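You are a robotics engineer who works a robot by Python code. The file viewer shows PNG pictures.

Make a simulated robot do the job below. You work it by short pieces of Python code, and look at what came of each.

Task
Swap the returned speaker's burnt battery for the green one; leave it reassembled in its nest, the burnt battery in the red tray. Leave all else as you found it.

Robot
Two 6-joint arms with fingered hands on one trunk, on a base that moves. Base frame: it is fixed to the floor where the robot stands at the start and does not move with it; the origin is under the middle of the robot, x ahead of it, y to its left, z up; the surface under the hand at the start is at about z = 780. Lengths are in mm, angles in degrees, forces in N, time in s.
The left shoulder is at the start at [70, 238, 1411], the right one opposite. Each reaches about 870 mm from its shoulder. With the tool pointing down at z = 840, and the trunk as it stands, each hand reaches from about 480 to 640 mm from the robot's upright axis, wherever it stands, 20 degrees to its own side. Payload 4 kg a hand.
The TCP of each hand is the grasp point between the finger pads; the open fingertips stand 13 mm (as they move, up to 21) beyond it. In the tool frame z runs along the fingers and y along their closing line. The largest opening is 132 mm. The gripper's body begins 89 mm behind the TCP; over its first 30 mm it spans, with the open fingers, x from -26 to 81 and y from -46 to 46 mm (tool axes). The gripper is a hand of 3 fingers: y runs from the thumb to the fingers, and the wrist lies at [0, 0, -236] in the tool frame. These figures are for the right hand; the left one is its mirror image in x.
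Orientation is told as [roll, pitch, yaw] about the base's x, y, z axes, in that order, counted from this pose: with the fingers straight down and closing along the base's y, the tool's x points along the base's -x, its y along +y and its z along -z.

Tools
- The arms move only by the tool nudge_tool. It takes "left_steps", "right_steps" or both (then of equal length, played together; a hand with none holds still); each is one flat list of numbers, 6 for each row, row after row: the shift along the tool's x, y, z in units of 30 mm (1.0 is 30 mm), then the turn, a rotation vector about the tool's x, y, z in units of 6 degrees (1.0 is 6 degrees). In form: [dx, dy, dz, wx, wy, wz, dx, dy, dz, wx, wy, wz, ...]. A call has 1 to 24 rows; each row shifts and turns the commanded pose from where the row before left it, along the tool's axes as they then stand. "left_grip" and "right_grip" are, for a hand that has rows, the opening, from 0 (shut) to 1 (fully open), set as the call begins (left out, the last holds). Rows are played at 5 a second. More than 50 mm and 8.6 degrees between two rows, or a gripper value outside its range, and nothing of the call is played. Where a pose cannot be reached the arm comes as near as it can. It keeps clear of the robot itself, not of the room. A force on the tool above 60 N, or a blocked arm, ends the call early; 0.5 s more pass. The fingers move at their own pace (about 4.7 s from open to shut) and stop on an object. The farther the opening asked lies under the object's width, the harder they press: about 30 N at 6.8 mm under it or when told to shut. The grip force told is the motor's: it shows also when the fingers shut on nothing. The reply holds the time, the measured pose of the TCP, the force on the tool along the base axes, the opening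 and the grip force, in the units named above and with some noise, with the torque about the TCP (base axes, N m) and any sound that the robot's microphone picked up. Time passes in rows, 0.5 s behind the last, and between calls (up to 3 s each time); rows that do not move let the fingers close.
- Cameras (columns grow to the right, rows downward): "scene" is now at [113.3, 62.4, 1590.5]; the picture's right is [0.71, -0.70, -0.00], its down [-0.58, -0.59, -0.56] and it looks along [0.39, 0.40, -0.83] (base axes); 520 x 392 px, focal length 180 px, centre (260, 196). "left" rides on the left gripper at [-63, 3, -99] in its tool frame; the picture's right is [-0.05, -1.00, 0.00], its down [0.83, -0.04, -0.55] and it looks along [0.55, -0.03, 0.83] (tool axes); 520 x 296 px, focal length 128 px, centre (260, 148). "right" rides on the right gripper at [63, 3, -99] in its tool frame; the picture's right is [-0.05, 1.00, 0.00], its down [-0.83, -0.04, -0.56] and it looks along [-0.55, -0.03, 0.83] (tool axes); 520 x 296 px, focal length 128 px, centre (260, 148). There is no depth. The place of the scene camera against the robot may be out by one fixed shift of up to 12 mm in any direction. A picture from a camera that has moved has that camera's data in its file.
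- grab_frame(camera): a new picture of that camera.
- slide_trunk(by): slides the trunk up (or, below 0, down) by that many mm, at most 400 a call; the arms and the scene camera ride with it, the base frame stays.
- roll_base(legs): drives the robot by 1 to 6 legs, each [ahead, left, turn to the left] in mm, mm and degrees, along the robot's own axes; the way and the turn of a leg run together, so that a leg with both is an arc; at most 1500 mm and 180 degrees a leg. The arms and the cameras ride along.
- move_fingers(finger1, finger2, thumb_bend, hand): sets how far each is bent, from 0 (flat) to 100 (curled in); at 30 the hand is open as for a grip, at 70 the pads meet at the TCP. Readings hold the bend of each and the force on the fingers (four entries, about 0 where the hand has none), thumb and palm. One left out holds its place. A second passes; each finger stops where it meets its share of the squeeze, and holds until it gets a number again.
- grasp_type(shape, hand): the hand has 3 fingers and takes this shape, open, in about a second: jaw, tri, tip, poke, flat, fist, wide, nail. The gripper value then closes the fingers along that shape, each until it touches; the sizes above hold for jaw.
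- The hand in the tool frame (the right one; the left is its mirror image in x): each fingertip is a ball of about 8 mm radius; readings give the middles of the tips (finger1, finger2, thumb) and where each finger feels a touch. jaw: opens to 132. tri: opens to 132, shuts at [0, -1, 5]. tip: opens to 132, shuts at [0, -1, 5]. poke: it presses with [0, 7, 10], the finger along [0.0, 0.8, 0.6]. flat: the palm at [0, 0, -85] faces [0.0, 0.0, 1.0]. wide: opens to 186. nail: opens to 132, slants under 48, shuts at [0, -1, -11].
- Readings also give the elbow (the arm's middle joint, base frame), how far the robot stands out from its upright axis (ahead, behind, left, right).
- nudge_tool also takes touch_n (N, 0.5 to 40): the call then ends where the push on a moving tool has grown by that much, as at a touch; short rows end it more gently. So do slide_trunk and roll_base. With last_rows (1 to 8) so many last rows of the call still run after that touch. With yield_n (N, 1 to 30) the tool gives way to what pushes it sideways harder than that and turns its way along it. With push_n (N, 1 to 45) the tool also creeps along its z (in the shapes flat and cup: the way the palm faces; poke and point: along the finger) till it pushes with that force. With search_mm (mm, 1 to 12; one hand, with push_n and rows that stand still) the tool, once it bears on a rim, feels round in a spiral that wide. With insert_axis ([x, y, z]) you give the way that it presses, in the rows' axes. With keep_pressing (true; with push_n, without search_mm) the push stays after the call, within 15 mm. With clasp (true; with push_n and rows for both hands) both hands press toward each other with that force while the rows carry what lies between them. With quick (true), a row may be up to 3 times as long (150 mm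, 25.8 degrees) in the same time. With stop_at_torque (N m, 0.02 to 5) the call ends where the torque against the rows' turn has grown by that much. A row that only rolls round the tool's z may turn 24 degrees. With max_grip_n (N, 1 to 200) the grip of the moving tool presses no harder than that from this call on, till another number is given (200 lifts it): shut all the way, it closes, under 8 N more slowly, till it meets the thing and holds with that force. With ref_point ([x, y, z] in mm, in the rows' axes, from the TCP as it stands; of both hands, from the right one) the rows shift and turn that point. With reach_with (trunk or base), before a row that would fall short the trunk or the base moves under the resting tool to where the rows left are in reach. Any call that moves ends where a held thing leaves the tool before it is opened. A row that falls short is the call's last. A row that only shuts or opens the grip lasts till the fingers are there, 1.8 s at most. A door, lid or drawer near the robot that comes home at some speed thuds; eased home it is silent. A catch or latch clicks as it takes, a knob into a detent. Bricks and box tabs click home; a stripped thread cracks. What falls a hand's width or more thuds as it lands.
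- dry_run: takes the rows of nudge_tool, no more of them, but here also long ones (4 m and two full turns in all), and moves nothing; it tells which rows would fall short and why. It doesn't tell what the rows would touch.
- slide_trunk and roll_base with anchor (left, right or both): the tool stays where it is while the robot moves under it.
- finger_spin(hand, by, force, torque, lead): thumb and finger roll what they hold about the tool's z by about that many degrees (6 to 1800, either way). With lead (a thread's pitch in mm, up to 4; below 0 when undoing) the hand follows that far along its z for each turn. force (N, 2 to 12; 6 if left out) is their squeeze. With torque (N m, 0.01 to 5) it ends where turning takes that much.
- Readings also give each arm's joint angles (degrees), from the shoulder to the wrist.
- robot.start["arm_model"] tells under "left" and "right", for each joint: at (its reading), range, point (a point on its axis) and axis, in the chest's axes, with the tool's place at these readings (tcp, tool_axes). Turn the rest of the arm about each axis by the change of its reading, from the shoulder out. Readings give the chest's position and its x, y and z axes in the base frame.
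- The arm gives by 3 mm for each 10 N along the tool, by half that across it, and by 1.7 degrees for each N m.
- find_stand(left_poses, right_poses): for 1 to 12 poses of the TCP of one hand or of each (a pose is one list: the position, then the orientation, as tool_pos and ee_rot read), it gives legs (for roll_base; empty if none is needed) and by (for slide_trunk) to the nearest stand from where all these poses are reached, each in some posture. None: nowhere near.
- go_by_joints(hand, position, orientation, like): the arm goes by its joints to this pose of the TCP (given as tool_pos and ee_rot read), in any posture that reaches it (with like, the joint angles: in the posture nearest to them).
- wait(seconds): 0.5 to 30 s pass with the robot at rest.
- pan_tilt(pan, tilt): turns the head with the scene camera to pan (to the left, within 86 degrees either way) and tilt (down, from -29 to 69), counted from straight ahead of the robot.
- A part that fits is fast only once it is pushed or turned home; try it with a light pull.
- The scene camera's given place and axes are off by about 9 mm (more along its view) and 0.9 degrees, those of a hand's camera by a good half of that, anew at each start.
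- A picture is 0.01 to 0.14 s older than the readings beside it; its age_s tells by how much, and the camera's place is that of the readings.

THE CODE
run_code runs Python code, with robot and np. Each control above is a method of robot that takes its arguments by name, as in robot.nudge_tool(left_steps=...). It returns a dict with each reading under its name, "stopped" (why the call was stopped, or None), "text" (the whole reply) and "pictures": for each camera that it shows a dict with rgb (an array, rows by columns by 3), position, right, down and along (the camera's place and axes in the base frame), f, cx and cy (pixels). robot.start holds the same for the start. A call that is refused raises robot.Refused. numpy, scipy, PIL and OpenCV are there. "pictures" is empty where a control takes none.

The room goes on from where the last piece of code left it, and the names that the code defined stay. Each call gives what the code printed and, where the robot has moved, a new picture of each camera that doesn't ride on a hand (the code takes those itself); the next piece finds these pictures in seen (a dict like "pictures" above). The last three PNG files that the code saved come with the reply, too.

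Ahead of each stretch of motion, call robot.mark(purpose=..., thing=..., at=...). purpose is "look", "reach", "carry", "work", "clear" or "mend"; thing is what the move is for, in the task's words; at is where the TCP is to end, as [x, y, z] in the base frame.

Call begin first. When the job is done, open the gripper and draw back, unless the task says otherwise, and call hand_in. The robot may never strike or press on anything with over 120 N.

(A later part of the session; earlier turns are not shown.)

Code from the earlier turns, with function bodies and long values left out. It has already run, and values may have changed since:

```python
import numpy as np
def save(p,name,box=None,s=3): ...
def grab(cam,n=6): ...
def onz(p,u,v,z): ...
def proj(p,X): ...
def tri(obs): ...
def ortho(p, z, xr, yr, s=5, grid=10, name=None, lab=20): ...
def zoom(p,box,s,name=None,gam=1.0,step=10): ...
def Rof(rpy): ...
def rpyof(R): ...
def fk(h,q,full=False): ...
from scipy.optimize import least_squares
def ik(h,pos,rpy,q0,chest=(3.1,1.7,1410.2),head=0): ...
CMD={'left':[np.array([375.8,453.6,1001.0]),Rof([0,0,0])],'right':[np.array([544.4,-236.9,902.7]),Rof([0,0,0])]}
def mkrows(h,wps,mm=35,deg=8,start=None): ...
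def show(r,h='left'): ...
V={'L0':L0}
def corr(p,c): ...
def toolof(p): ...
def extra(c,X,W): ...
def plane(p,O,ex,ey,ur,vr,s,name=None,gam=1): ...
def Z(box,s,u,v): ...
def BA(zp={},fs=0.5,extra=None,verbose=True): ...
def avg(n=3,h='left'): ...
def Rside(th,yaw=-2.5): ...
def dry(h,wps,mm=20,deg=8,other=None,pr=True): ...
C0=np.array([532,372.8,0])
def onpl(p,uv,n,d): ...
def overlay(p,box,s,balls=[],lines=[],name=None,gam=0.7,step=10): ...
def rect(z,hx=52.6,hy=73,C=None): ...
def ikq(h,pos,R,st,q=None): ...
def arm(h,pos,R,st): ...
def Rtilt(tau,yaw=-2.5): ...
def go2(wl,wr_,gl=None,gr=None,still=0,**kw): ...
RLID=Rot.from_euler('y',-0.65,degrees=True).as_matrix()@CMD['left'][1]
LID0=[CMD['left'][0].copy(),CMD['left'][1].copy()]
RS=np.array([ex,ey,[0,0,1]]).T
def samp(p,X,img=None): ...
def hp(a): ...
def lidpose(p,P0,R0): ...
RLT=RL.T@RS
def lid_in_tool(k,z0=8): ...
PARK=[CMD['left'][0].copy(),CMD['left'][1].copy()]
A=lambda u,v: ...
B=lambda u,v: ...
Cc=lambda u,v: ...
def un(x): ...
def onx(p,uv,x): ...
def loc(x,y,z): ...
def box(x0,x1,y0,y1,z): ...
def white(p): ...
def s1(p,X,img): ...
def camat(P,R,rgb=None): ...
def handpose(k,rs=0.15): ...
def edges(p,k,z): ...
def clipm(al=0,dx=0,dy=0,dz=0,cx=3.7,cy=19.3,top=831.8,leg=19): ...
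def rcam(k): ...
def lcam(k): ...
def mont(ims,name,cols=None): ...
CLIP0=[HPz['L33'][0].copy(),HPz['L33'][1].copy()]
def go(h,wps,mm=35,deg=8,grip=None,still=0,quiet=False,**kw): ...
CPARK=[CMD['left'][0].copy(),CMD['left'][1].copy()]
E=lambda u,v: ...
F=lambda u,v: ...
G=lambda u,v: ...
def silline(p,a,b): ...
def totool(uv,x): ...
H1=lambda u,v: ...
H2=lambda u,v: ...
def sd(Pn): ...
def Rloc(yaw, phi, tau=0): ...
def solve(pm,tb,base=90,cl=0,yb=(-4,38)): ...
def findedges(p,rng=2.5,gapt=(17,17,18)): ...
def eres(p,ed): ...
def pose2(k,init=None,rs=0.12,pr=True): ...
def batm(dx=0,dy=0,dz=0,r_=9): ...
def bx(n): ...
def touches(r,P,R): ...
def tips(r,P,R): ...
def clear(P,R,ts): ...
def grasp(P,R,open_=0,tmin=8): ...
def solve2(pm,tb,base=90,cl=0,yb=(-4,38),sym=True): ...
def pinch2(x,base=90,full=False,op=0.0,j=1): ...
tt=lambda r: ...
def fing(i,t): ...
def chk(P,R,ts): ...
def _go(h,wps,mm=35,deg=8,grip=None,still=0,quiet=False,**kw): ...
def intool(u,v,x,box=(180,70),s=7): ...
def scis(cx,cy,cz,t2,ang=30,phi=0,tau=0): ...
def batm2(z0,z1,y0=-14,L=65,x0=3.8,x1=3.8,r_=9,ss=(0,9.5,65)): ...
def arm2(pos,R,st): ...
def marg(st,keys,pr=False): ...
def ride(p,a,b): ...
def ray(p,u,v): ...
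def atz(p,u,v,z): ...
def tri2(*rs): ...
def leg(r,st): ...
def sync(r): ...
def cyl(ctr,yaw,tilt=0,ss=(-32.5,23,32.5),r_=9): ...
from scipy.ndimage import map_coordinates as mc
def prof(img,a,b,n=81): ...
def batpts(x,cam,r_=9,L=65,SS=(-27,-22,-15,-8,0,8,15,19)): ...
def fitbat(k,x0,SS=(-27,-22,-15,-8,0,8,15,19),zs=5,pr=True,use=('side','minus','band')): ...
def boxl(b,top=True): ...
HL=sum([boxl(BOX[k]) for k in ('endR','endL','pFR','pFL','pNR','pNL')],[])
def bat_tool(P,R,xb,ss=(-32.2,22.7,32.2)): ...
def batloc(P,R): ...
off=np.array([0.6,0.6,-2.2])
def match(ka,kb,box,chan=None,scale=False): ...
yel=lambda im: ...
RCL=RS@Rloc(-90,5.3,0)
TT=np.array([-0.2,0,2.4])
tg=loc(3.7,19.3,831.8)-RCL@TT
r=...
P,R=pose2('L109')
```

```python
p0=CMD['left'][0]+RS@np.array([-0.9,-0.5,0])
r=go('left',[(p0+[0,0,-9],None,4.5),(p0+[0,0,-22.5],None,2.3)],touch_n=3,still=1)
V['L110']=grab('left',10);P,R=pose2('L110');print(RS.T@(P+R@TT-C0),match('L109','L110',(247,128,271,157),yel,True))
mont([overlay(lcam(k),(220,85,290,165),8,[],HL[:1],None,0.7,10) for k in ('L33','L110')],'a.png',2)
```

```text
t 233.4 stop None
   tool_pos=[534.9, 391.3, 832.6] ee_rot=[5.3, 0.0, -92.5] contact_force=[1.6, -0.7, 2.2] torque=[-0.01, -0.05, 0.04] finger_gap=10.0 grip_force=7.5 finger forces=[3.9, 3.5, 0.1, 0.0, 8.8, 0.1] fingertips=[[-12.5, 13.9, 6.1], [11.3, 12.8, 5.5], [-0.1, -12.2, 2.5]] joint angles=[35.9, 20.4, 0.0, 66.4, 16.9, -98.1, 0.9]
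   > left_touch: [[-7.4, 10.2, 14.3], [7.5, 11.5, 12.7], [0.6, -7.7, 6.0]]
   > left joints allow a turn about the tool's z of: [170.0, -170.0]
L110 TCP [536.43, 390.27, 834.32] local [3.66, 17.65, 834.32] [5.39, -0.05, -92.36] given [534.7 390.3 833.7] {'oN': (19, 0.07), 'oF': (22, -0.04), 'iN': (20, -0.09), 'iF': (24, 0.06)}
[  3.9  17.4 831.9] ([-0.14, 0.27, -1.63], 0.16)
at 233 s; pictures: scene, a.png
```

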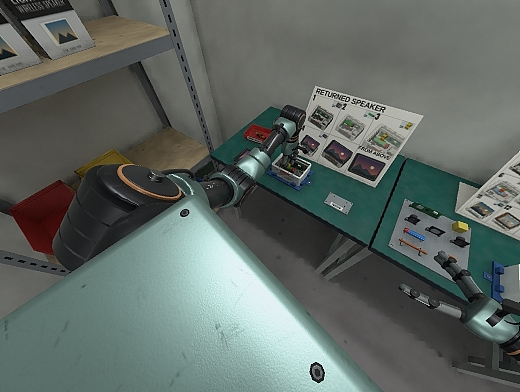

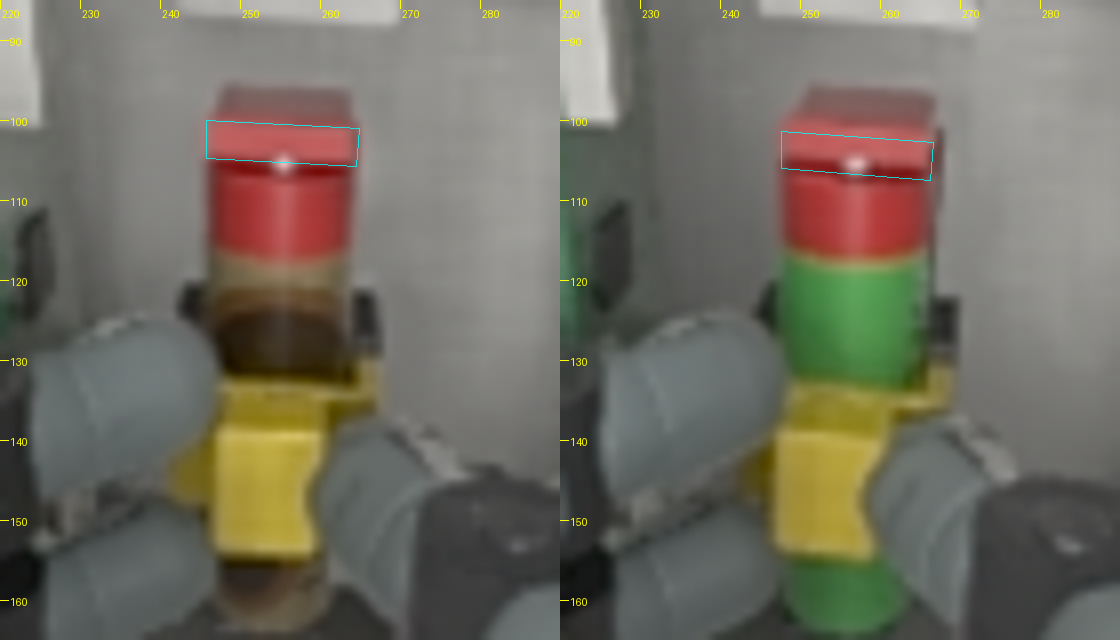

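```python
robot.mark(purpose='work',thing='yellow clip',at=[float(v) for v in tg-[0,0,2]])
r=go('left',[(CMD['left'][0]+[0,0,-5.5],None,1.4)],still=2)
V['L111']=grab('left',10);P,R=pose2('L111');print(RS.T@(P+R@TT-C0),match('L109','L111',(247,128,271,157),yel,True));touches(r,P,R)
mont([overlay(lcam(k),(220,85,290,165),8,[],HL[:1],None,0.7,10) for k in ('L110','L111')],'a.png',2)
```

```text
t 234.7 stop None
   tool_pos=[535.6, 390.6, 831.3] ee_rot=[5.5, 0.2, -92.4] contact_force=[-0.9, 1.1, 8.6] torque=[-0.02, -0.04, -0.01] finger_gap=10.5 grip_force=7.0 finger forces=[4.2, 3.7, 0.1, 0.0, 13.2, 0.0] fingertips=[[-12.5, 13.9, 6.1], [11.3, 12.8, 5.5], [-0.1, -12.2, 2.5]] joint angles=[36.0, 20.3, 0.0, 65.9, 16.6, -97.6, 0.7]
   > left_mean force: [-0.36, 0.7, 9.24]
   > left_touch: [[-7.0, 12.2, 13.3], [8.3, 12.2, 13.5], [0.9, -8.9, 7.6]]
   > right_mean force: [-0.02, 0.16, 0.08]
   > left joints allow a turn about the tool's z of: [170.0, -170.0]
   > heard: snap
L111 TCP [536.3, 390.65, 833.16] local [3.52, 18.02, 833.16] [5.62, 0.1, -92.34] given [535.8 390.7 833.3] {'oN': (18, 0.09), 'oF': (22, -0.05), 'iN': (20, -0.08), 'iF': (23, 0.07)}
[  3.8  17.8 830.8] ([-0.25, 0.32, -1.56], 0.16)
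   touch 0 [ 17.   11.1 821.1]
   touch 1 [ 17.   26.4 820.9]
   touch 2 [ -4.6  18.9 824.7]
at 235 s; pictures: scene, a.png
```

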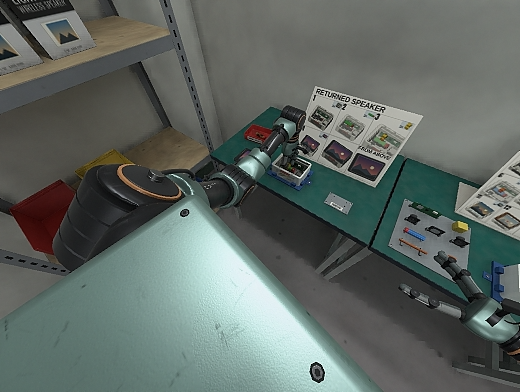

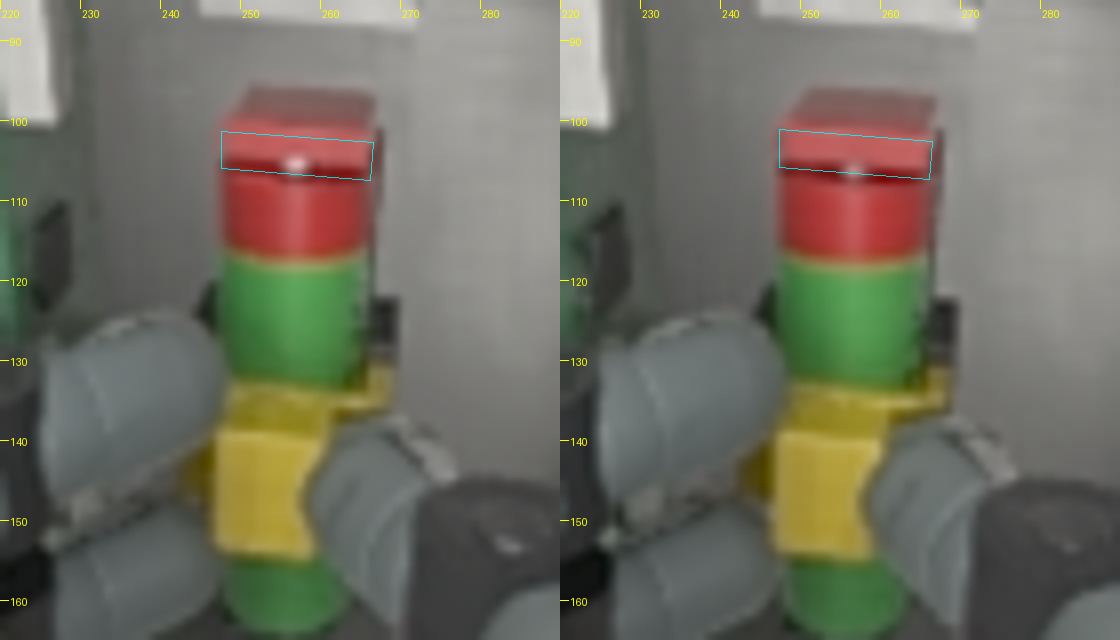

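```python
r=go('left',[(CMD['left'][0]+[0,0,6.8],None,2.3)],still=3)
V['L112']=grab('left',10);P,R=pose2('L112');print(RS.T@(P+R@TT-C0),match('L109','L112',(247,128,271,157),yel,True))
```

```text
t 236.0 stop None
   tool_pos=[535.3, 391.1, 833.4] ee_rot=[5.2, -0.1, -92.6] contact_force=[1.1, -0.2, -2.8] torque=[0.0, -0.03, -0.01] finger_gap=10.0 grip_force=7.0 finger forces=[3.7, 3.3, 0.0, 0.1, 7.0, 0.0] fingertips=[[-12.5, 13.9, 6.1], [11.3, 12.8, 5.5], [-0.1, -12.2, 2.5]] joint angles=[35.9, 20.5, 0.0, 66.6, 16.9, -98.3, 0.9]
   > left_mean force: [1.07, -0.25, -2.69]
   > left_touch: [[-7.4, 11.8, 14.1], [7.7, 11.8, 13.3], [-0.7, -6.7, 4.7]]
   > right_mean force: [0.36, -0.21, 0.19]
   > left joints allow a turn about the tool's z of: [170.0, -170.0]
L112 TCP [536.36, 390.88, 833.54] local [3.57, 18.25, 833.54] [5.25, -0.12, -92.47] given [535.9 390.9 832.8] {'oN': (18, 0.13), 'oF': (22, -0.06), 'iN': (20, -0.11), 'iF': (23, 0.06)}
[  3.8  18.  831.2] ([-0.16, 0.23, -2.26], 0.14)
at 236 s; pictures: scene
```

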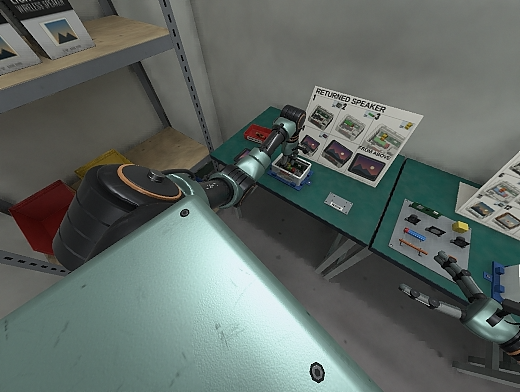

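```python
robot.mark(purpose='clear',thing='yellow clip',at=[float(v) for v in loc(3,21,866)])
r=go('left',[(CMD['left'][0]+[0,0,-2.2],None,3)],grip=18/132,still=2)
assert r['left_finger_gap']>15
r=go('left',[(CMD['left'][0]+[0,0,12],None,12),(loc(3.7,22,868)+off,RS@Rloc(-90,0,0),28)],quiet=True)
print([l for l in r['text'].split('\n') if 'heard' in l])
V['L113']=grab('left',10);P,R=pose2('L113');pose2('L24')
mont([overlay(lcam(k),(220,75,290,165),8,[],HL[:1]+clipm()[:2],None,0.7,10) for k in ('L24','L113')],'a.png',2)
for k in ('L17','L18','L19','L20','L21','L22','L23'): print(k,toolof(V[k])[0])
print(rpyof(RLID),rpyof(PARK[1]),rpyof(LID0[1]))
```

```text
t 237.1 stop None
   tool_pos=[535.3, 390.9, 832.1] ee_rot=[5.2, -0.1, -92.5] contact_force=[0.4, 0.3, 1.2] torque=[-0.03, 0.0, -0.02] finger_gap=17.2 grip_force=0.1 finger forces=[0.0, 0.0, 0.0, 0.0, 0.4, 0.1] fingertips=[[-11.8, 17.8, 5.9], [12.4, 17.1, 5.6], [0.5, -15.9, 3.4]] joint angles=[36.0, 20.4, 0.0, 66.1, 16.7, -98.0, 0.8]
   > left_mean force: [-0.02, -0.5, 0.89]
   > left_touch: [-, -, [-0.6, -13.2, 10.8]]
   > right_mean force: [-0.07, -0.05, 0.17]
   > left joints allow a turn about the tool's z of: [170.0, -170.0]
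[]
L113 TCP [538.36, 394.14, 867.35] local [5.43, 21.6, 867.35] [0.1, -0.26, -92.3] given [537.9 393.5 866.1] {'oN': (26, -0.0), 'oF': (28, 0.01), 'iN': (28, 0.02), 'iF': (29, -0.01), 'oR': (11, 0.07), 'iR': (35, -0.02)}
L24 TCP [536.06, 394.96, 870.04] local [3.09, 22.32, 870.04] [0.24, -0.34, -92.53] given [535.8 395.1 870.2] {'oN': (27, -0.03), 'oF': (29, 0.01), 'iN': (28, 0.05), 'iF': (30, 0.01), 'oR': (10, -0.01), 'iR': (35, 0.01)}
L17 [532.3 372.2 858.1]
L18 [534.  373.9 868.1]
L19 [533.1 371.8 895.1]
L20 [496.1 575.  799.3]
L21 [496. 575. 799.]
L22 [508.9 520.7 890. ]
L23 [529.5 432.4 881.2]
[  0.6  -0.1 -92.6] [  0.6  -0.1 -92.6] [  0.6  -0.1 -92.6]
at 238 s; pictures: scene, a.png
```

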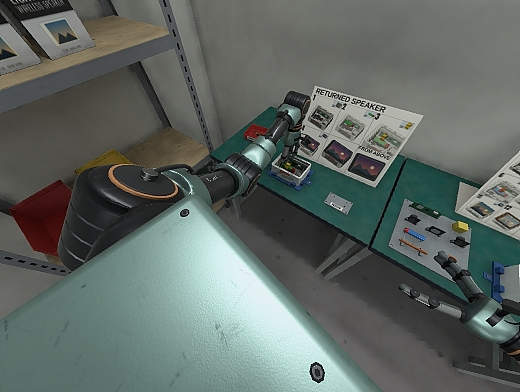

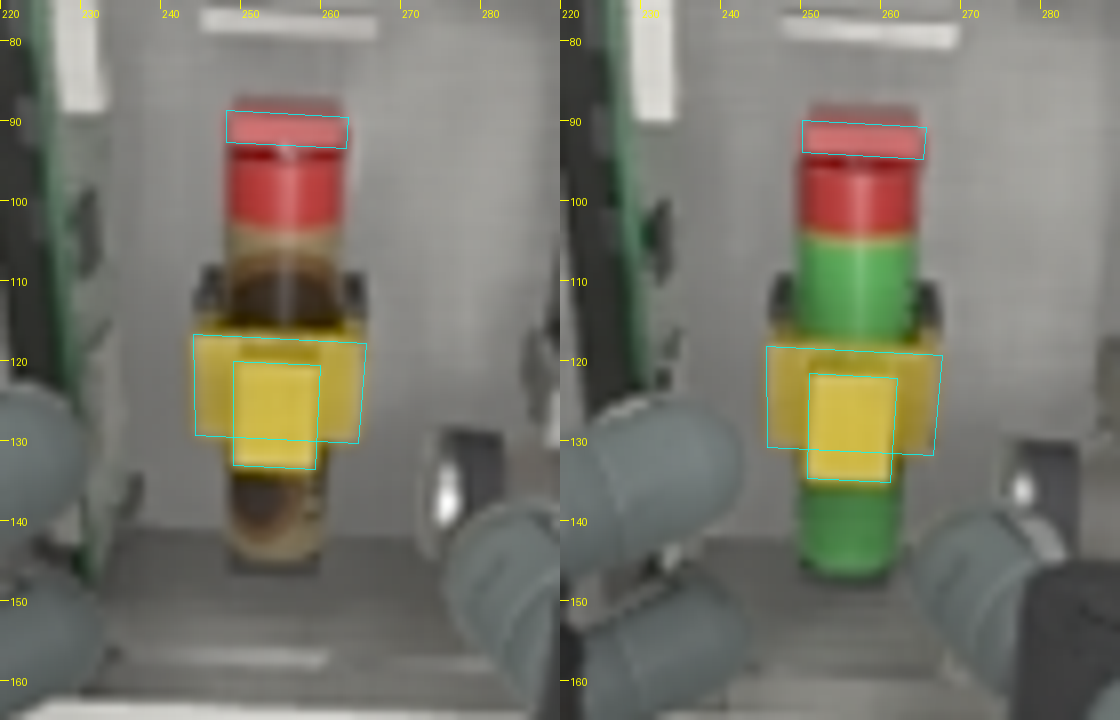

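```python
import re
def intool(p): return camat(np.zeros(3),np.eye(3),p['rgb'])
for k in ('L17','L19','L20','L21'): lid_in_tool(k)
robot.mark(purpose='reach',thing='speaker lid',at=[float(v) for v in PARK[0]])
r=go('left',[((522,470,872),RLID,26),((503,555,845),None,26),(PARK[0]+[-0.5,0.5,22],None,16)],grip=127/132,still=1)
V['L114']=grab('left',10);Pl,Rl_=lid_in_tool('L114',30);print(toolof(V['L114'])[0])
zoom(V['L114'],(100,0,420,240),4,'a.png',0.7,20)
```

```text
L17 [1.17, -0.38, 9.31] [1.16, 1.57, 0.05] 0.17
L19 [1.21, -0.32, 8.1] [1.11, 0.53, 0.01] 0.17
L20 [1.35, -0.62, 8.16] [1.62, 0.6, 0.03] 0.22
L21 [1.41, -0.68, 7.88] [1.6, 0.62, 0.01] 0.22
t 240.6 stop None
   tool_pos=[495.8, 575.0, 821.5] ee_rot=[0.7, -0.2, -92.5] contact_force=[-0.4, 0.0, 0.3] torque=[0.04, -0.05, 0.01] finger_gap=125.9 grip_force=0.0 finger forces=[0.0, 0.1, 0.0, 0.1, 0.0, 0.0] fingertips=[[-11.8, 72.2, 5.3], [11.3, 70.1, 5.6], [-0.5, -73.0, 3.9]] joint angles=[35.0, 39.4, 0.0, 52.3, 31.8, -93.0, -13.7]
   > left joints allow a turn about the tool's z of: [150.0, -180.0]
L114 [0.7, -0.14, 29.96] [0.78, 0.21, 0.12] 0.18
[496.5 576.  821.5]
at 241 s; pictures: scene, a.png
```

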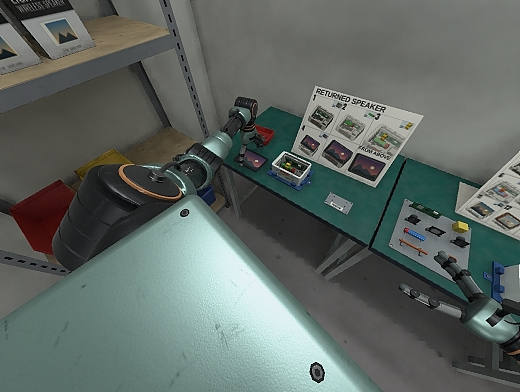

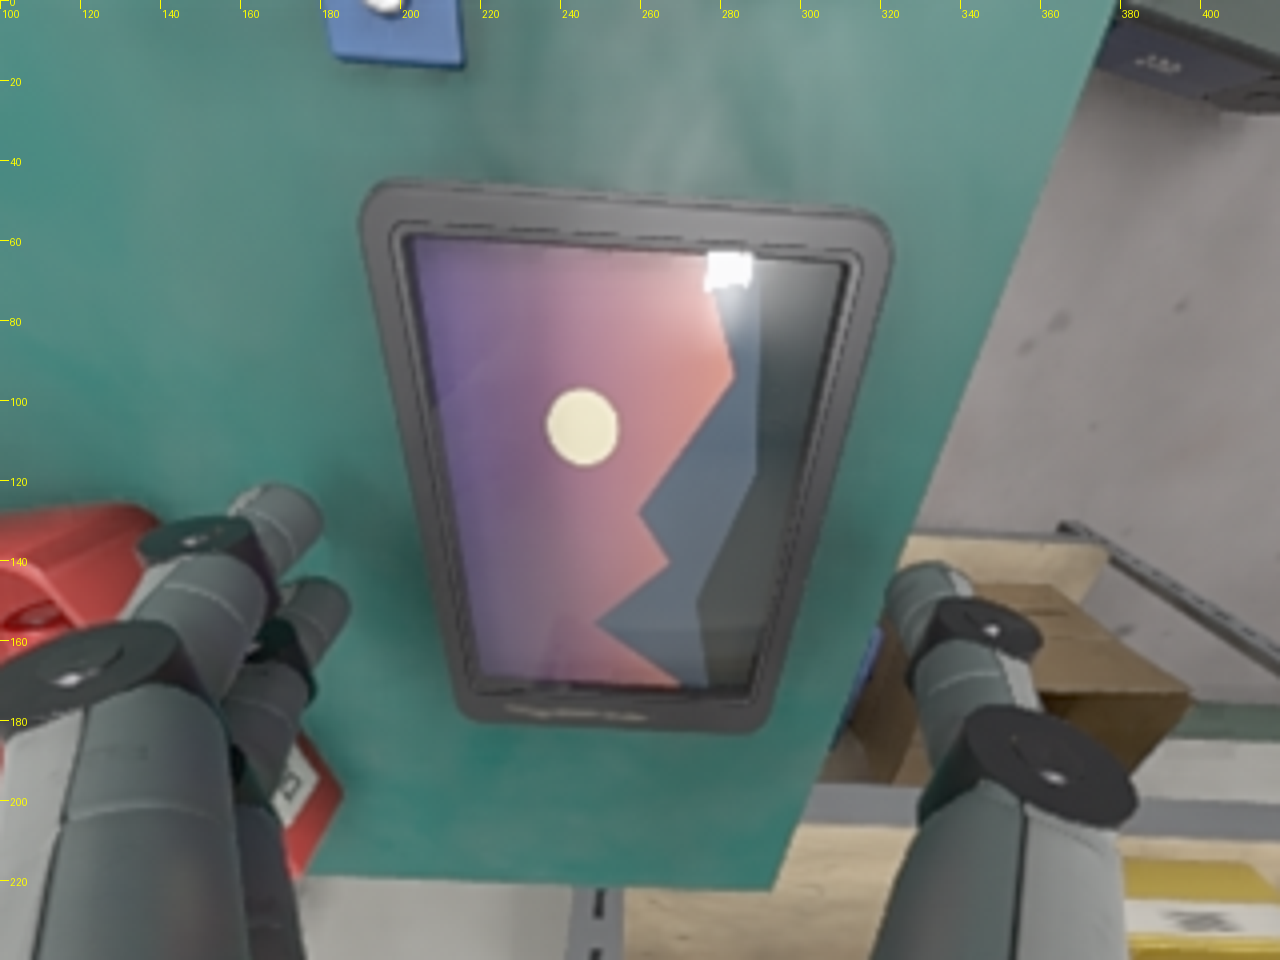

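```python
tg=CMD['left'][0]+RLID@(Pl-[1.2,-0.4,8.0])
r=go('left',[(tg+[0,0,8],None,14),(tg,None,4)],grip=116/132,still=1)
V['L115']=grab('left',8);lid_in_tool('L115')
r=go('left',[],grip=95/132,still=6,max_grip_n=22)
V['L116']=grab('left',8);lid_in_tool('L116')
zoom(V['L116'],(100,0,420,240),4,'a.png',0.7,20)
for k in ['L%d'%i for i in range(5,19)]:
    try:
        Pk,Rk=toolof(V[k]);p_,R_=lid_in_tool(k,Pk[2]-844.5);print('    ',Pk,'lid',RS.T@(Pk+Rk@p_-C0),rpyof(Rk@R_@RLT.T))
    except Exception as e: print(k,e)
```

```text
t 241.8 stop None
   tool_pos=[496.1, 573.4, 799.3] ee_rot=[0.7, -0.2, -92.5] contact_force=[0.1, 0.4, -1.0] torque=[0.0, 0.04, 0.02] finger_gap=115.7 grip_force=0.0 finger forces=[0.0, 0.0, 0.1, 0.0, 0.0, 0.1] fingertips=[[-11.6, 66.5, 5.5], [12.0, 63.9, 6.6], [-0.1, -64.5, 4.8]] joint angles=[35.6, 37.9, 0.0, 48.1, 30.4, -89.5, -15.1]
   > left joints allow a turn about the tool's z of: [150.0, -180.0]
L115 [1.77, -0.74, 8.27] [1.46, 0.6, 0.07] 0.22
t 243.7 stop None
   tool_pos=[496.0, 573.6, 799.3] ee_rot=[0.7, -0.2, -92.5] contact_force=[-0.7, 0.2, 0.0] torque=[-0.03, -0.03, 0.0] finger_gap=104.2 grip_force=22.0 finger forces=[10.1, 10.0, 0.0, 0.0, 20.1, 0.0] fingertips=[[-11.7, 59.1, 5.9], [12.2, 58.8, 6.1], [-0.1, -60.2, 5.1]] joint angles=[35.6, 37.9, 0.0, 48.1, 30.3, -89.5, -15.1]
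   > left_mean force: [0.16, 0.13, 0.05]
   > left_touch: [[-12.8, 54.1, 6.3], [10.9, 54.0, 6.1], [0.6, -54.4, 3.2]]
   > right_mean force: [-0.01, -0.14, -0.15]
   > left joints allow a turn about the tool's z of: [150.0, -180.0]
L116 [1.76, -0.45, 8.36] [1.47, 0.67, 0.08] 0.22
L5 [0.45, -0.9, 6.72] [0.37, -0.44, 0.12] 0.18
     [532.3 372.6 863.5] lid [ -0.6   0.2 856.8] [ -0.3  -0.8 -92.5]
L6 [-0.13, -0.54, 5.05] [0.23, 0.49, 0.19] 0.17
     [533.2 373.  850.6] lid [  0.6   0.1 845.6] [ -0.2   0.2 -92.5]
L7 [2.58, -0.68, 5.44] [0.41, 0.49, 0.09] 0.18
     [532.6 372.  850.2] lid [  0.    1.8 844.7] [ -0.3   0.2 -92.5]
L8 [0.08, 0.31, 8.74] [0.53, 0.54, 0.08] 0.17
     [531.5 373.  856. ] lid [ -0.2   0.2 847.3] [ -0.5   0.3 -92.5]
L9 [-0.05, 0.3, 9.01] [0.77, -0.33, 0.06] 0.18
     [533.7 372.5 862. ] lid [  2.   -0.3 853. ] [ -0.7  -0.6 -92.5]
L10 [0.03, 0.14, 8.36] [0.43, 0.56, 0.06] 0.17
     [531.2 372.7 854.9] lid [ -0.7  -0.1 846.6] [ -0.3   0.3 -92.5]
L11 [2.33, -2.85, 9.16] [-0.01, 0.68, 0.1] 0.17
     [535.4 370.7 855. ] lid [  0.7   0.3 845.8] [  0.1   0.1 -92.6]
L12 [-0.74, 0.64, 9.35] [0.23, 0.17, 0.07] 0.17
     [532.  374.6 855.5] lid [  0.6   1.1 846.2] [ -0.3   0.4 -92.5]
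L13 [0.02, -0.73, 9.0] [0.43, 0.41, -0.12] 0.17
     [532.6 372.5 855.1] lid [ -0.1  -0.3 846.1] [ -0.3   0.4 -92.3]
L14 [0.05, -0.46, 10.45] [-0.22, 1.08, -0.22] 0.17
     [531.9 373.1 857. ] lid [ -0.6   0.4 846.5] [  0.2   0.9 -92.2]
L15 [0.85, 1.06, 8.53] [0.67, 0.46, 0.01] 0.18
     [532.4 374.3 854.7] lid [  1.5   2.3 846.2] [ -0.5   0.3 -92.4]
L16 [1.31, 0.34, 7.78] [1.2, 0.74, 0.01] 0.18
     [531.3 373.5 852.4] lid [ -0.3   1.9 844.6] [ -0.5   0.3 -92.4]
L17 [1.17, -0.38, 9.31] [1.16, 1.57, 0.05] 0.17
     [532.3 372.2 858.1] lid [ -0.    0.5 848.8] [ -0.8   1.1 -92.5]
L18 [1.27, -0.33, 8.22] [1.21, 0.67, 0.01] 0.18
     [534.  373.9 868.1] lid [  1.7   2.4 859.8] [ -0.5   0.2 -92.5]
at 244 s; pictures: scene, a.png
```

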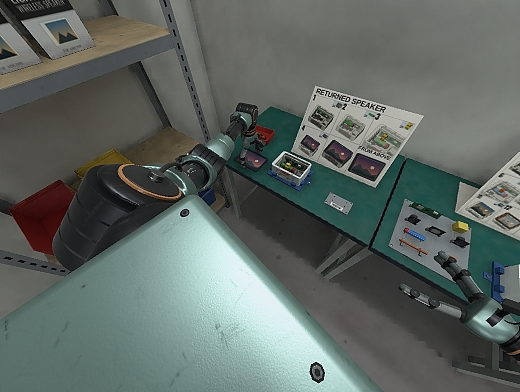

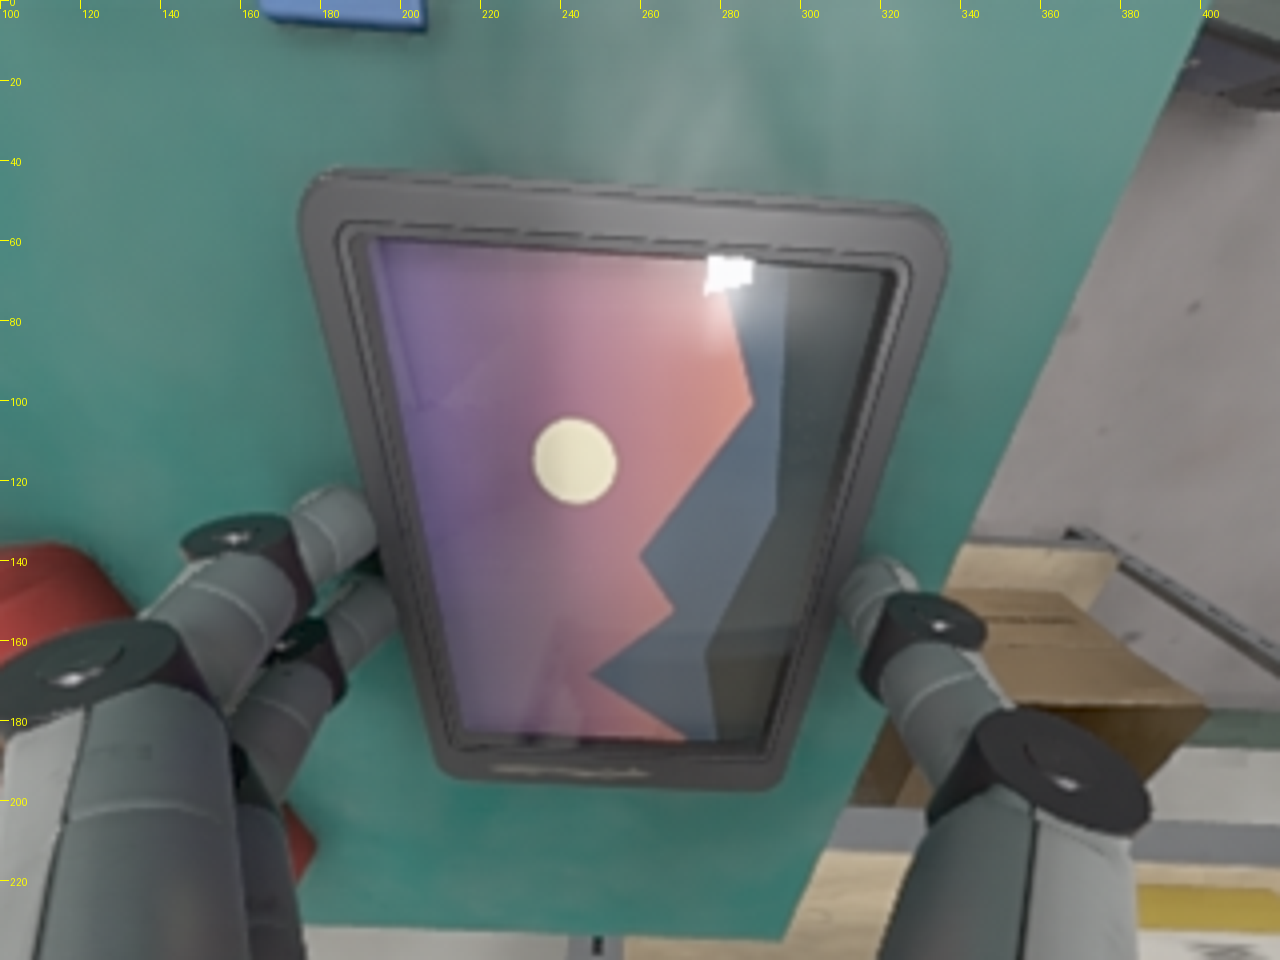

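```python
LT=np.array([1.76,-0.45,8.36]);tgL=loc(0.1,0.7,845.5)-RLID@LT;print(tgL)
robot.mark(purpose='carry',thing='speaker lid',at=[float(v) for v in tgL])
p0=CMD['left'][0].copy()
r=go('left',[(p0+[0,0,8],None,8),(p0+[1,-3,45],None,20),((502,552,872),None,25),((508,520,881),None,30),((527,400,881),None,30),(tgL+[0,5,23],None,20),(tgL+[0.3,0.5,14],None,10)],still=1)
V['L117']=grab('left',10);lid_in_tool('L117');print(toolof(V['L117'])[0])
zoom(V['L117'],(120,0,400,210),4,'a.png',0.7,20);zoom(V['L113'],(120,0,400,210),4,'b.png',0.7,20);zoom(V['L18'],(120,0,400,210),4,'c.png',0.7,20)
```

```text
[532.4 371.7 853.9]
t 247.4 stop None
   tool_pos=[532.6, 371.4, 868.6] ee_rot=[0.7, -0.1, -92.5] contact_force=[0.3, 0.1, -1.3] torque=[-0.02, 0.04, -0.02] finger_gap=104.1 grip_force=21.7 finger forces=[10.1, 10.0, 0.0, 0.0, 20.0, 0.1] fingertips=[[-11.7, 59.1, 5.9], [12.2, 58.8, 6.1], [-0.1, -60.2, 5.1]] joint angles=[41.2, 18.1, 0.0, 65.3, 14.3, -106.6, 1.4]
   > left_touch: [[-11.8, 53.8, 6.1], [10.7, 54.3, 5.6], [0.1, -53.7, 3.9]]
   > left joints allow a turn about the tool's z of: [170.0, -170.0]
L117 [1.61, -0.42, 8.18] [1.02, 0.48, 0.1] 0.18
[533.1 371.  869.7]
at 247 s; pictures: scene, a.png, b.png, c.png
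```

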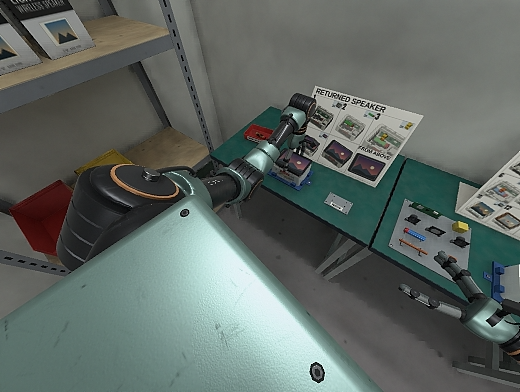

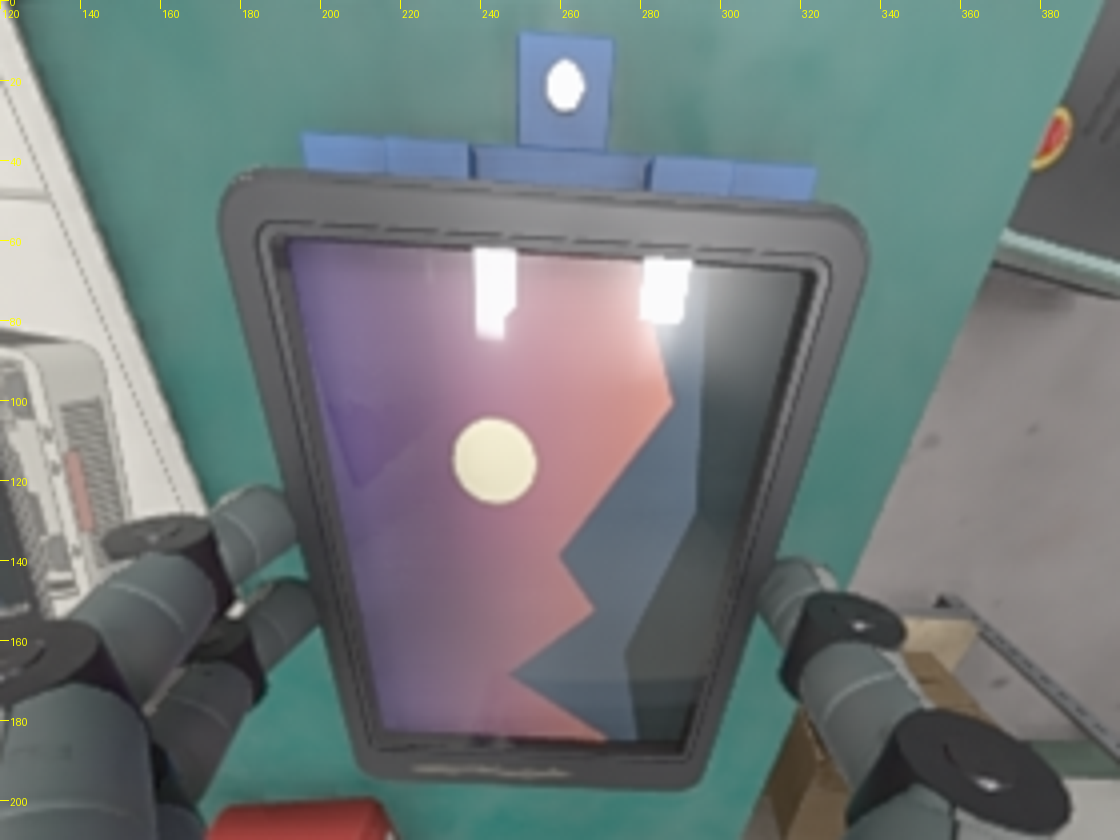

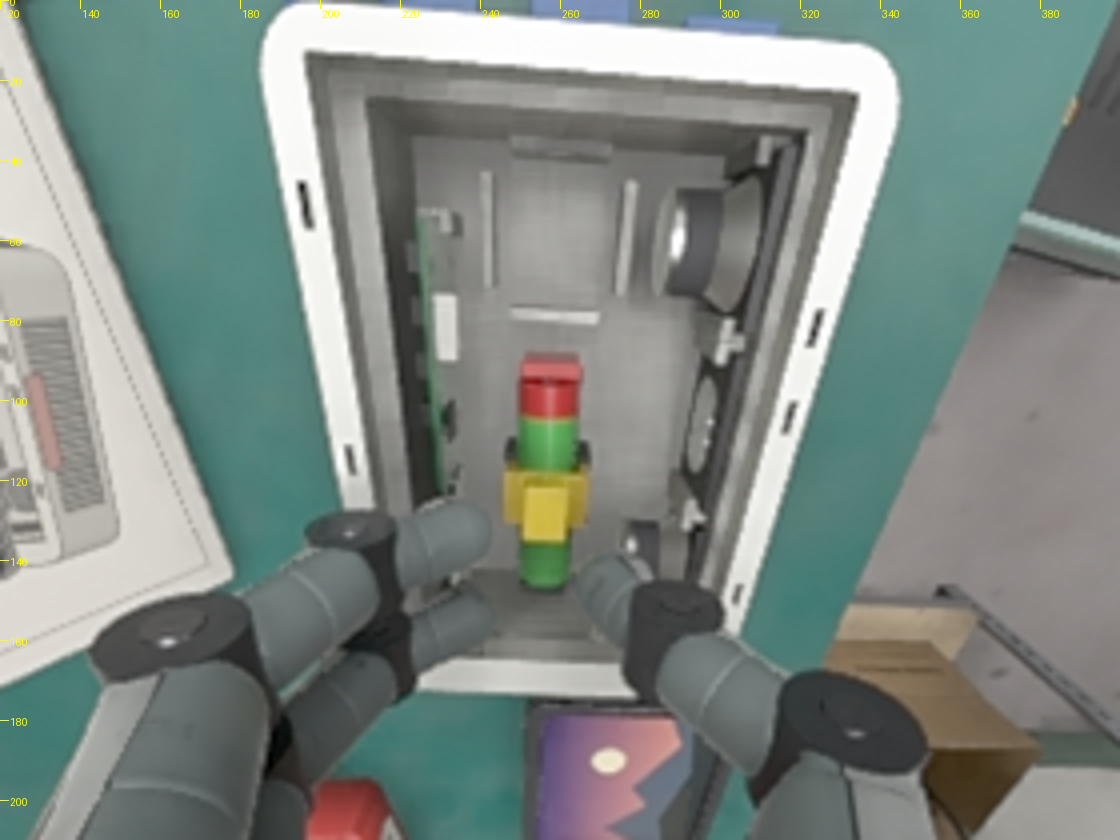

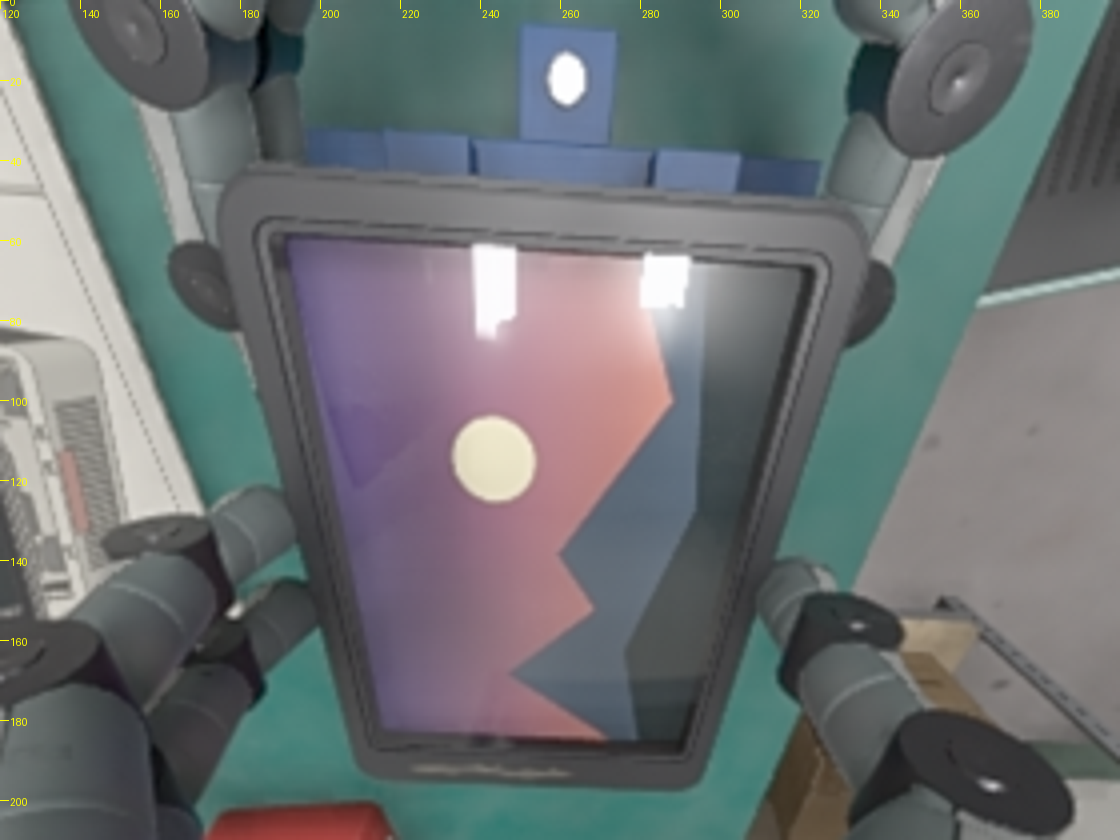

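```python
from scipy import ndimage as ndi
def bolt(k):
    im=V[k]['rgb'][:45,235:290,0];m,n=ndi.label(im>185)
    if not n: return None
    i=np.argmax(ndi.sum(im>185,m,range(1,n+1)))+1;M=ndi.binary_dilation(m==i,iterations=2);w=np.clip((im-130)/90,0,1)*M
    v,u=ndi.center_of_mass(w);return u+235.5,v+0.5,w.sum()
def lidoff(k,zt=None):
    b=bolt(k)
    if b is None: return
    Pk,Rk=toolof(V[k]);U,_,Vt=np.linalg.svd(Rk);Rk=U@Vt
    p_,R_,e=lidpose(intool(V[k]),np.array([0,0,8]),RLT);l=Rk@p_
    Pk=np.array([0,0,845.5-l[2] if zt is None else zt]);q=atz(camat(Pk,Rk),b[0],b[1],786)
    print(k,np.round(b,1),'z',round(Pk[2],1),'lid-bolt',(RS.T@(Pk+l-q))[:2].round(2).tolist(),rpyof(Rk).round(2).tolist())
for k in ('L6','L7','L8','L10','L11','L12','L13','L14','L15','L16'): lidoff(k)
lidoff('L17',858);lidoff('L18',868);lidoff('L117',869)
```

```text
L6 [260.3  12.1 117.5] z 850.5 lid-bolt [0.32, 101.2] [0.04, -0.33, -92.29]
L7 [260.1  16.5 110.6] z 851.0 lid-bolt [0.33, 101.14] [0.11, -0.27, -92.43]
L8 [259.8  13.6 110.2] z 854.2 lid-bolt [0.95, 101.15] [0.08, -0.25, -92.42]
L10 [260.2  13.1 109.5] z 853.9 lid-bolt [1.1, 101.33] [0.11, -0.25, -92.44]
L11 [262.9  17.9 106.7] z 854.7 lid-bolt [1.01, 101.29] [0.08, -0.57, -92.55]
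L12 [259.1  11.2 108.7] z 854.9 lid-bolt [0.72, 101.28] [-0.09, 0.2, -92.41]
L13 [260.2  13.6 102.8] z 854.5 lid-bolt [0.21, 100.89] [0.12, -0.06, -92.4]
L14 [259.4  15.6  97.7] z 856.0 lid-bolt [-0.09, 100.1] [-0.02, -0.19, -92.38]
L15 [259.1  14.2 106. ] z 854.0 lid-bolt [0.91, 101.38] [0.15, -0.17, -92.37]
L16 [260.2  15.2 104.1] z 853.3 lid-bolt [0.59, 101.46] [0.72, -0.48, -92.36]
L17 [261.1  17.8  96.6] z 858 lid-bolt [1.31, 100.71] [0.36, -0.46, -92.43]
L18 [261.8  19.8  85.2] z 868 lid-bolt [1.69, 101.62] [0.67, -0.46, -92.49]
L117 [261.3  21.4  86.4] z 869 lid-bolt [1.0, 100.49] [0.71, -0.17, -92.4]
at 247 s; pictures: none, as the robot has not moved
```

```python
p0=CMD['left'][0]+RS@np.array([-0.35,0.75,0])
r=go('left',[(p0+[0,0,-2.5],None,3),(p0+[0,0,-15],None,2.1)],touch_n=4,still=1)
V['L118']=grab('left',10);lid_in_tool('L118');zt=(toolof(V['L118'])[0][2]+r['left_tool_pos'][2])/2;lidoff('L118',zt);print(CMD['left'][0])
S_=grab('scene',10);zoom(S_,(260,135,330,200),12,'a.png',0.7,10)
```

```text
t 249.4 stop None
   tool_pos=[533.1, 372.6, 855.0] ee_rot=[0.7, -0.1, -92.5] contact_force=[0.1, 0.0, -0.4] torque=[0.01, 0.02, 0.01] finger_gap=103.9 grip_force=22.1 finger forces=[10.1, 10.0, 0.0, 0.0, 20.0, 0.1] fingertips=[[-11.7, 59.1, 5.9], [12.2, 58.8, 6.1], [-0.1, -60.2, 5.1]] joint angles=[40.5, 17.9, 0.0, 63.8, 14.2, -104.4, 1.1]
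   > left_touch: [[-12.0, 54.1, 6.1], [11.4, 54.3, 6.1], [-0.2, -54.8, 4.5]]
   > left joints allow a turn about the tool's z of: [170.0, -170.0]
L118 [1.68, -0.51, 8.04] [1.02, 0.52, 0.1] 0.18
L118 [260.7  16.3 106. ] z 854.5 lid-bolt [0.29, 101.01] [0.77, -0.19, -92.41]
[532.4 373.  852.9]
at 249 s; pictures: scene, a.png
```

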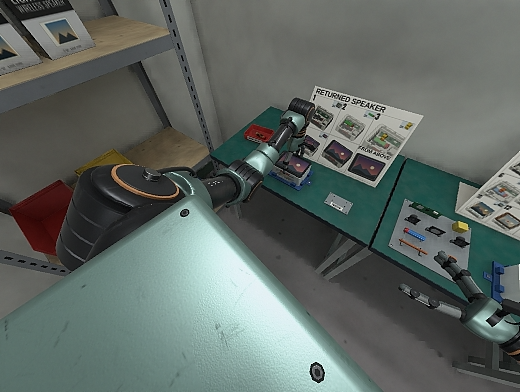

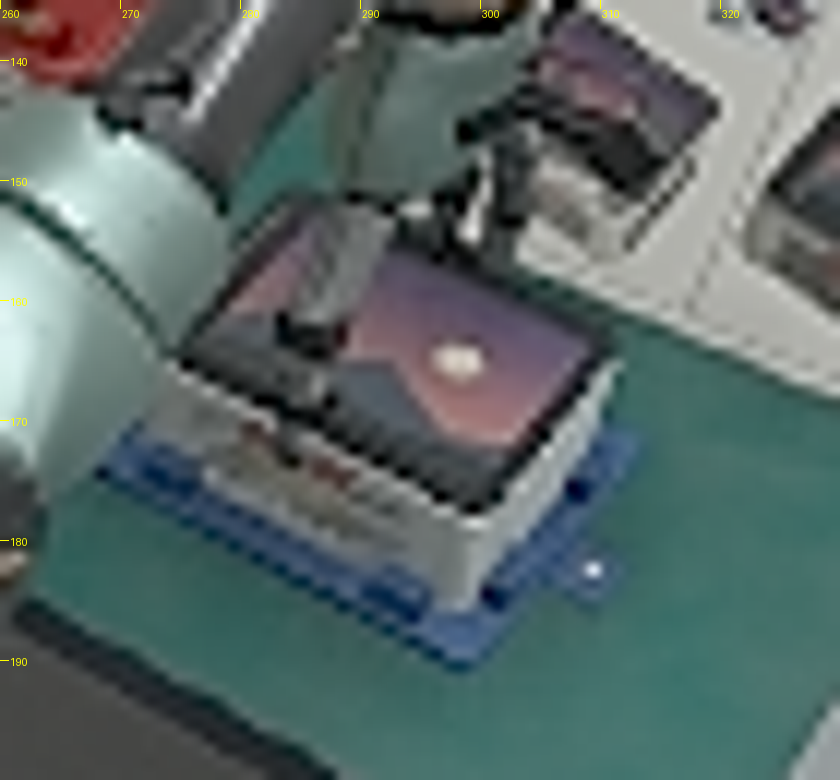

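```python
robot.mark(purpose='work',thing='speaker lid',at=[float(v) for v in tgL-[0,0,1.5]])
zL0=CMD['left'][0].copy()
r=go('left',[(zL0+[0.2,0.2,-10],None,2)],still=2,max_grip_n=30)
V['L119']=grab('left',10);lid_in_tool('L119');zt=(toolof(V['L119'])[0][2]+r['left_tool_pos'][2])/2;lidoff('L119',zt)
```

```text
t 251.3 stop None
   tool_pos=[533.1, 371.6, 851.6] ee_rot=[1.0, -0.1, -92.5] contact_force=[-0.6, 0.4, 12.2] torque=[0.02, 0.11, -0.06] finger_gap=100.5 grip_force=23.9 finger forces=[10.6, 10.6, 0.1, 0.0, 21.8, 0.0] fingertips=[[-11.5, 57.8, 5.5], [11.6, 57.5, 4.9], [0.5, -61.2, 4.3]] joint angles=[40.5, 17.8, 0.0, 62.9, 14.0, -103.4, 0.9]
   > left_mean force: [-0.54, 0.59, 12.29]
   > left_touch: [[-12.0, 53.7, 5.8], [11.5, 52.6, 4.8], [-0.2, -55.1, 2.7]]
   > right_mean force: [0.03, -0.12, 0.18]
   > left joints allow a turn about the tool's z of: [170.0, -170.0]
   > heard: snap
L119 [1.64, -1.03, 6.14] [1.45, 0.34, 0.12] 0.18
L119 [261.4  15.6 110.6] z 851.8 lid-bolt [0.27, 100.92] [1.01, -0.2, -92.49]
at 251 s; pictures: scene
```

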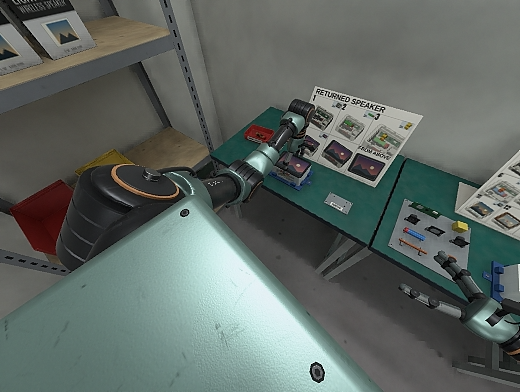

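```python
r=go('left',[(CMD['left'][0]+[0,0,9.3],None,3.1)],still=3)
V['L120']=grab('left',10);lid_in_tool('L120');zt=(toolof(V['L120'])[0][2]+r['left_tool_pos'][2])/2;lidoff('L120',zt)
```

```text
t 252.6 stop None
   tool_pos=[532.4, 371.7, 852.9] ee_rot=[0.7, -0.2, -92.5] contact_force=[0.4, -0.7, -2.1] torque=[-0.01, -0.04, 0.0] finger_gap=100.0 grip_force=22.8 finger forces=[11.4, 11.3, 0.0, 0.0, 22.0, 0.0] fingertips=[[-11.5, 57.8, 5.5], [11.6, 57.5, 4.9], [0.5, -61.2, 4.3]] joint angles=[40.2, 18.0, 0.0, 64.0, 14.3, -104.3, 1.1]
   > left_mean force: [1.11, -0.6, -1.5]
   > left_touch: [[-12.4, 52.6, 4.6], [10.9, 52.5, 4.7], [0.2, -55.5, 2.3]]
   > right_mean force: [-0.18, -0.19, 0.05]
   > left joints allow a turn about the tool's z of: [170.0, -170.0]
L120 [1.56, -0.97, 7.3] [1.13, 0.39, 0.07] 0.18
L120 [260.6  15.  108.9] z 853.2 lid-bolt [-0.2, 101.34] [0.78, -0.11, -92.44]
at 253 s; pictures: scene
```

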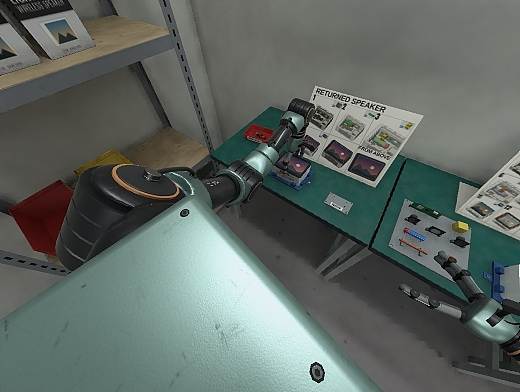

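```python
r=go('left',[(CMD['left'][0]+[0,0,1.1],None,3.1)],still=3)
V['L121']=grab('left',10);lid_in_tool('L121');zt=(toolof(V['L121'])[0][2]+r['left_tool_pos'][2])/2;lidoff('L121',zt)
dry('left',[(CMD['left'][0]+[0,0,25],None,13),((500,378,905),RS@Rloc(-90,12,0),25),((430,390,950),RS@Rloc(-90,40,0),25)])
```

```text
t 253.5 stop None
   tool_pos=[532.4, 371.8, 853.3] ee_rot=[0.7, -0.3, -92.5] contact_force=[0.8, -0.3, -3.3] torque=[-0.03, -0.04, 0.03] finger_gap=100.0 grip_force=22.8 finger forces=[11.4, 11.2, 0.0, 0.1, 21.7, 0.1] fingertips=[[-11.5, 57.8, 5.5], [11.6, 57.5, 4.9], [0.5, -61.2, 4.3]] joint angles=[40.2, 18.0, 0.0, 64.2, 14.3, -104.4, 1.2]
   > left_mean force: [0.96, -0.62, -3.83]
   > left_touch: [[-12.3, 52.1, 5.1], [11.6, 53.0, 5.3], [-0.2, -55.9, 3.5]]
   > right_mean force: [0.38, 0.16, 0.03]
   > left joints allow a turn about the tool's z of: [170.0, -170.0]
L121 [1.53, -0.97, 7.47] [1.11, 0.29, 0.07] 0.18
L121 [260.6  15.  108.9] z 853.6 lid-bolt [-0.18, 101.45] [0.77, -0.14, -92.45]
8 every row is in reach
at 254 s; pictures: scene
```

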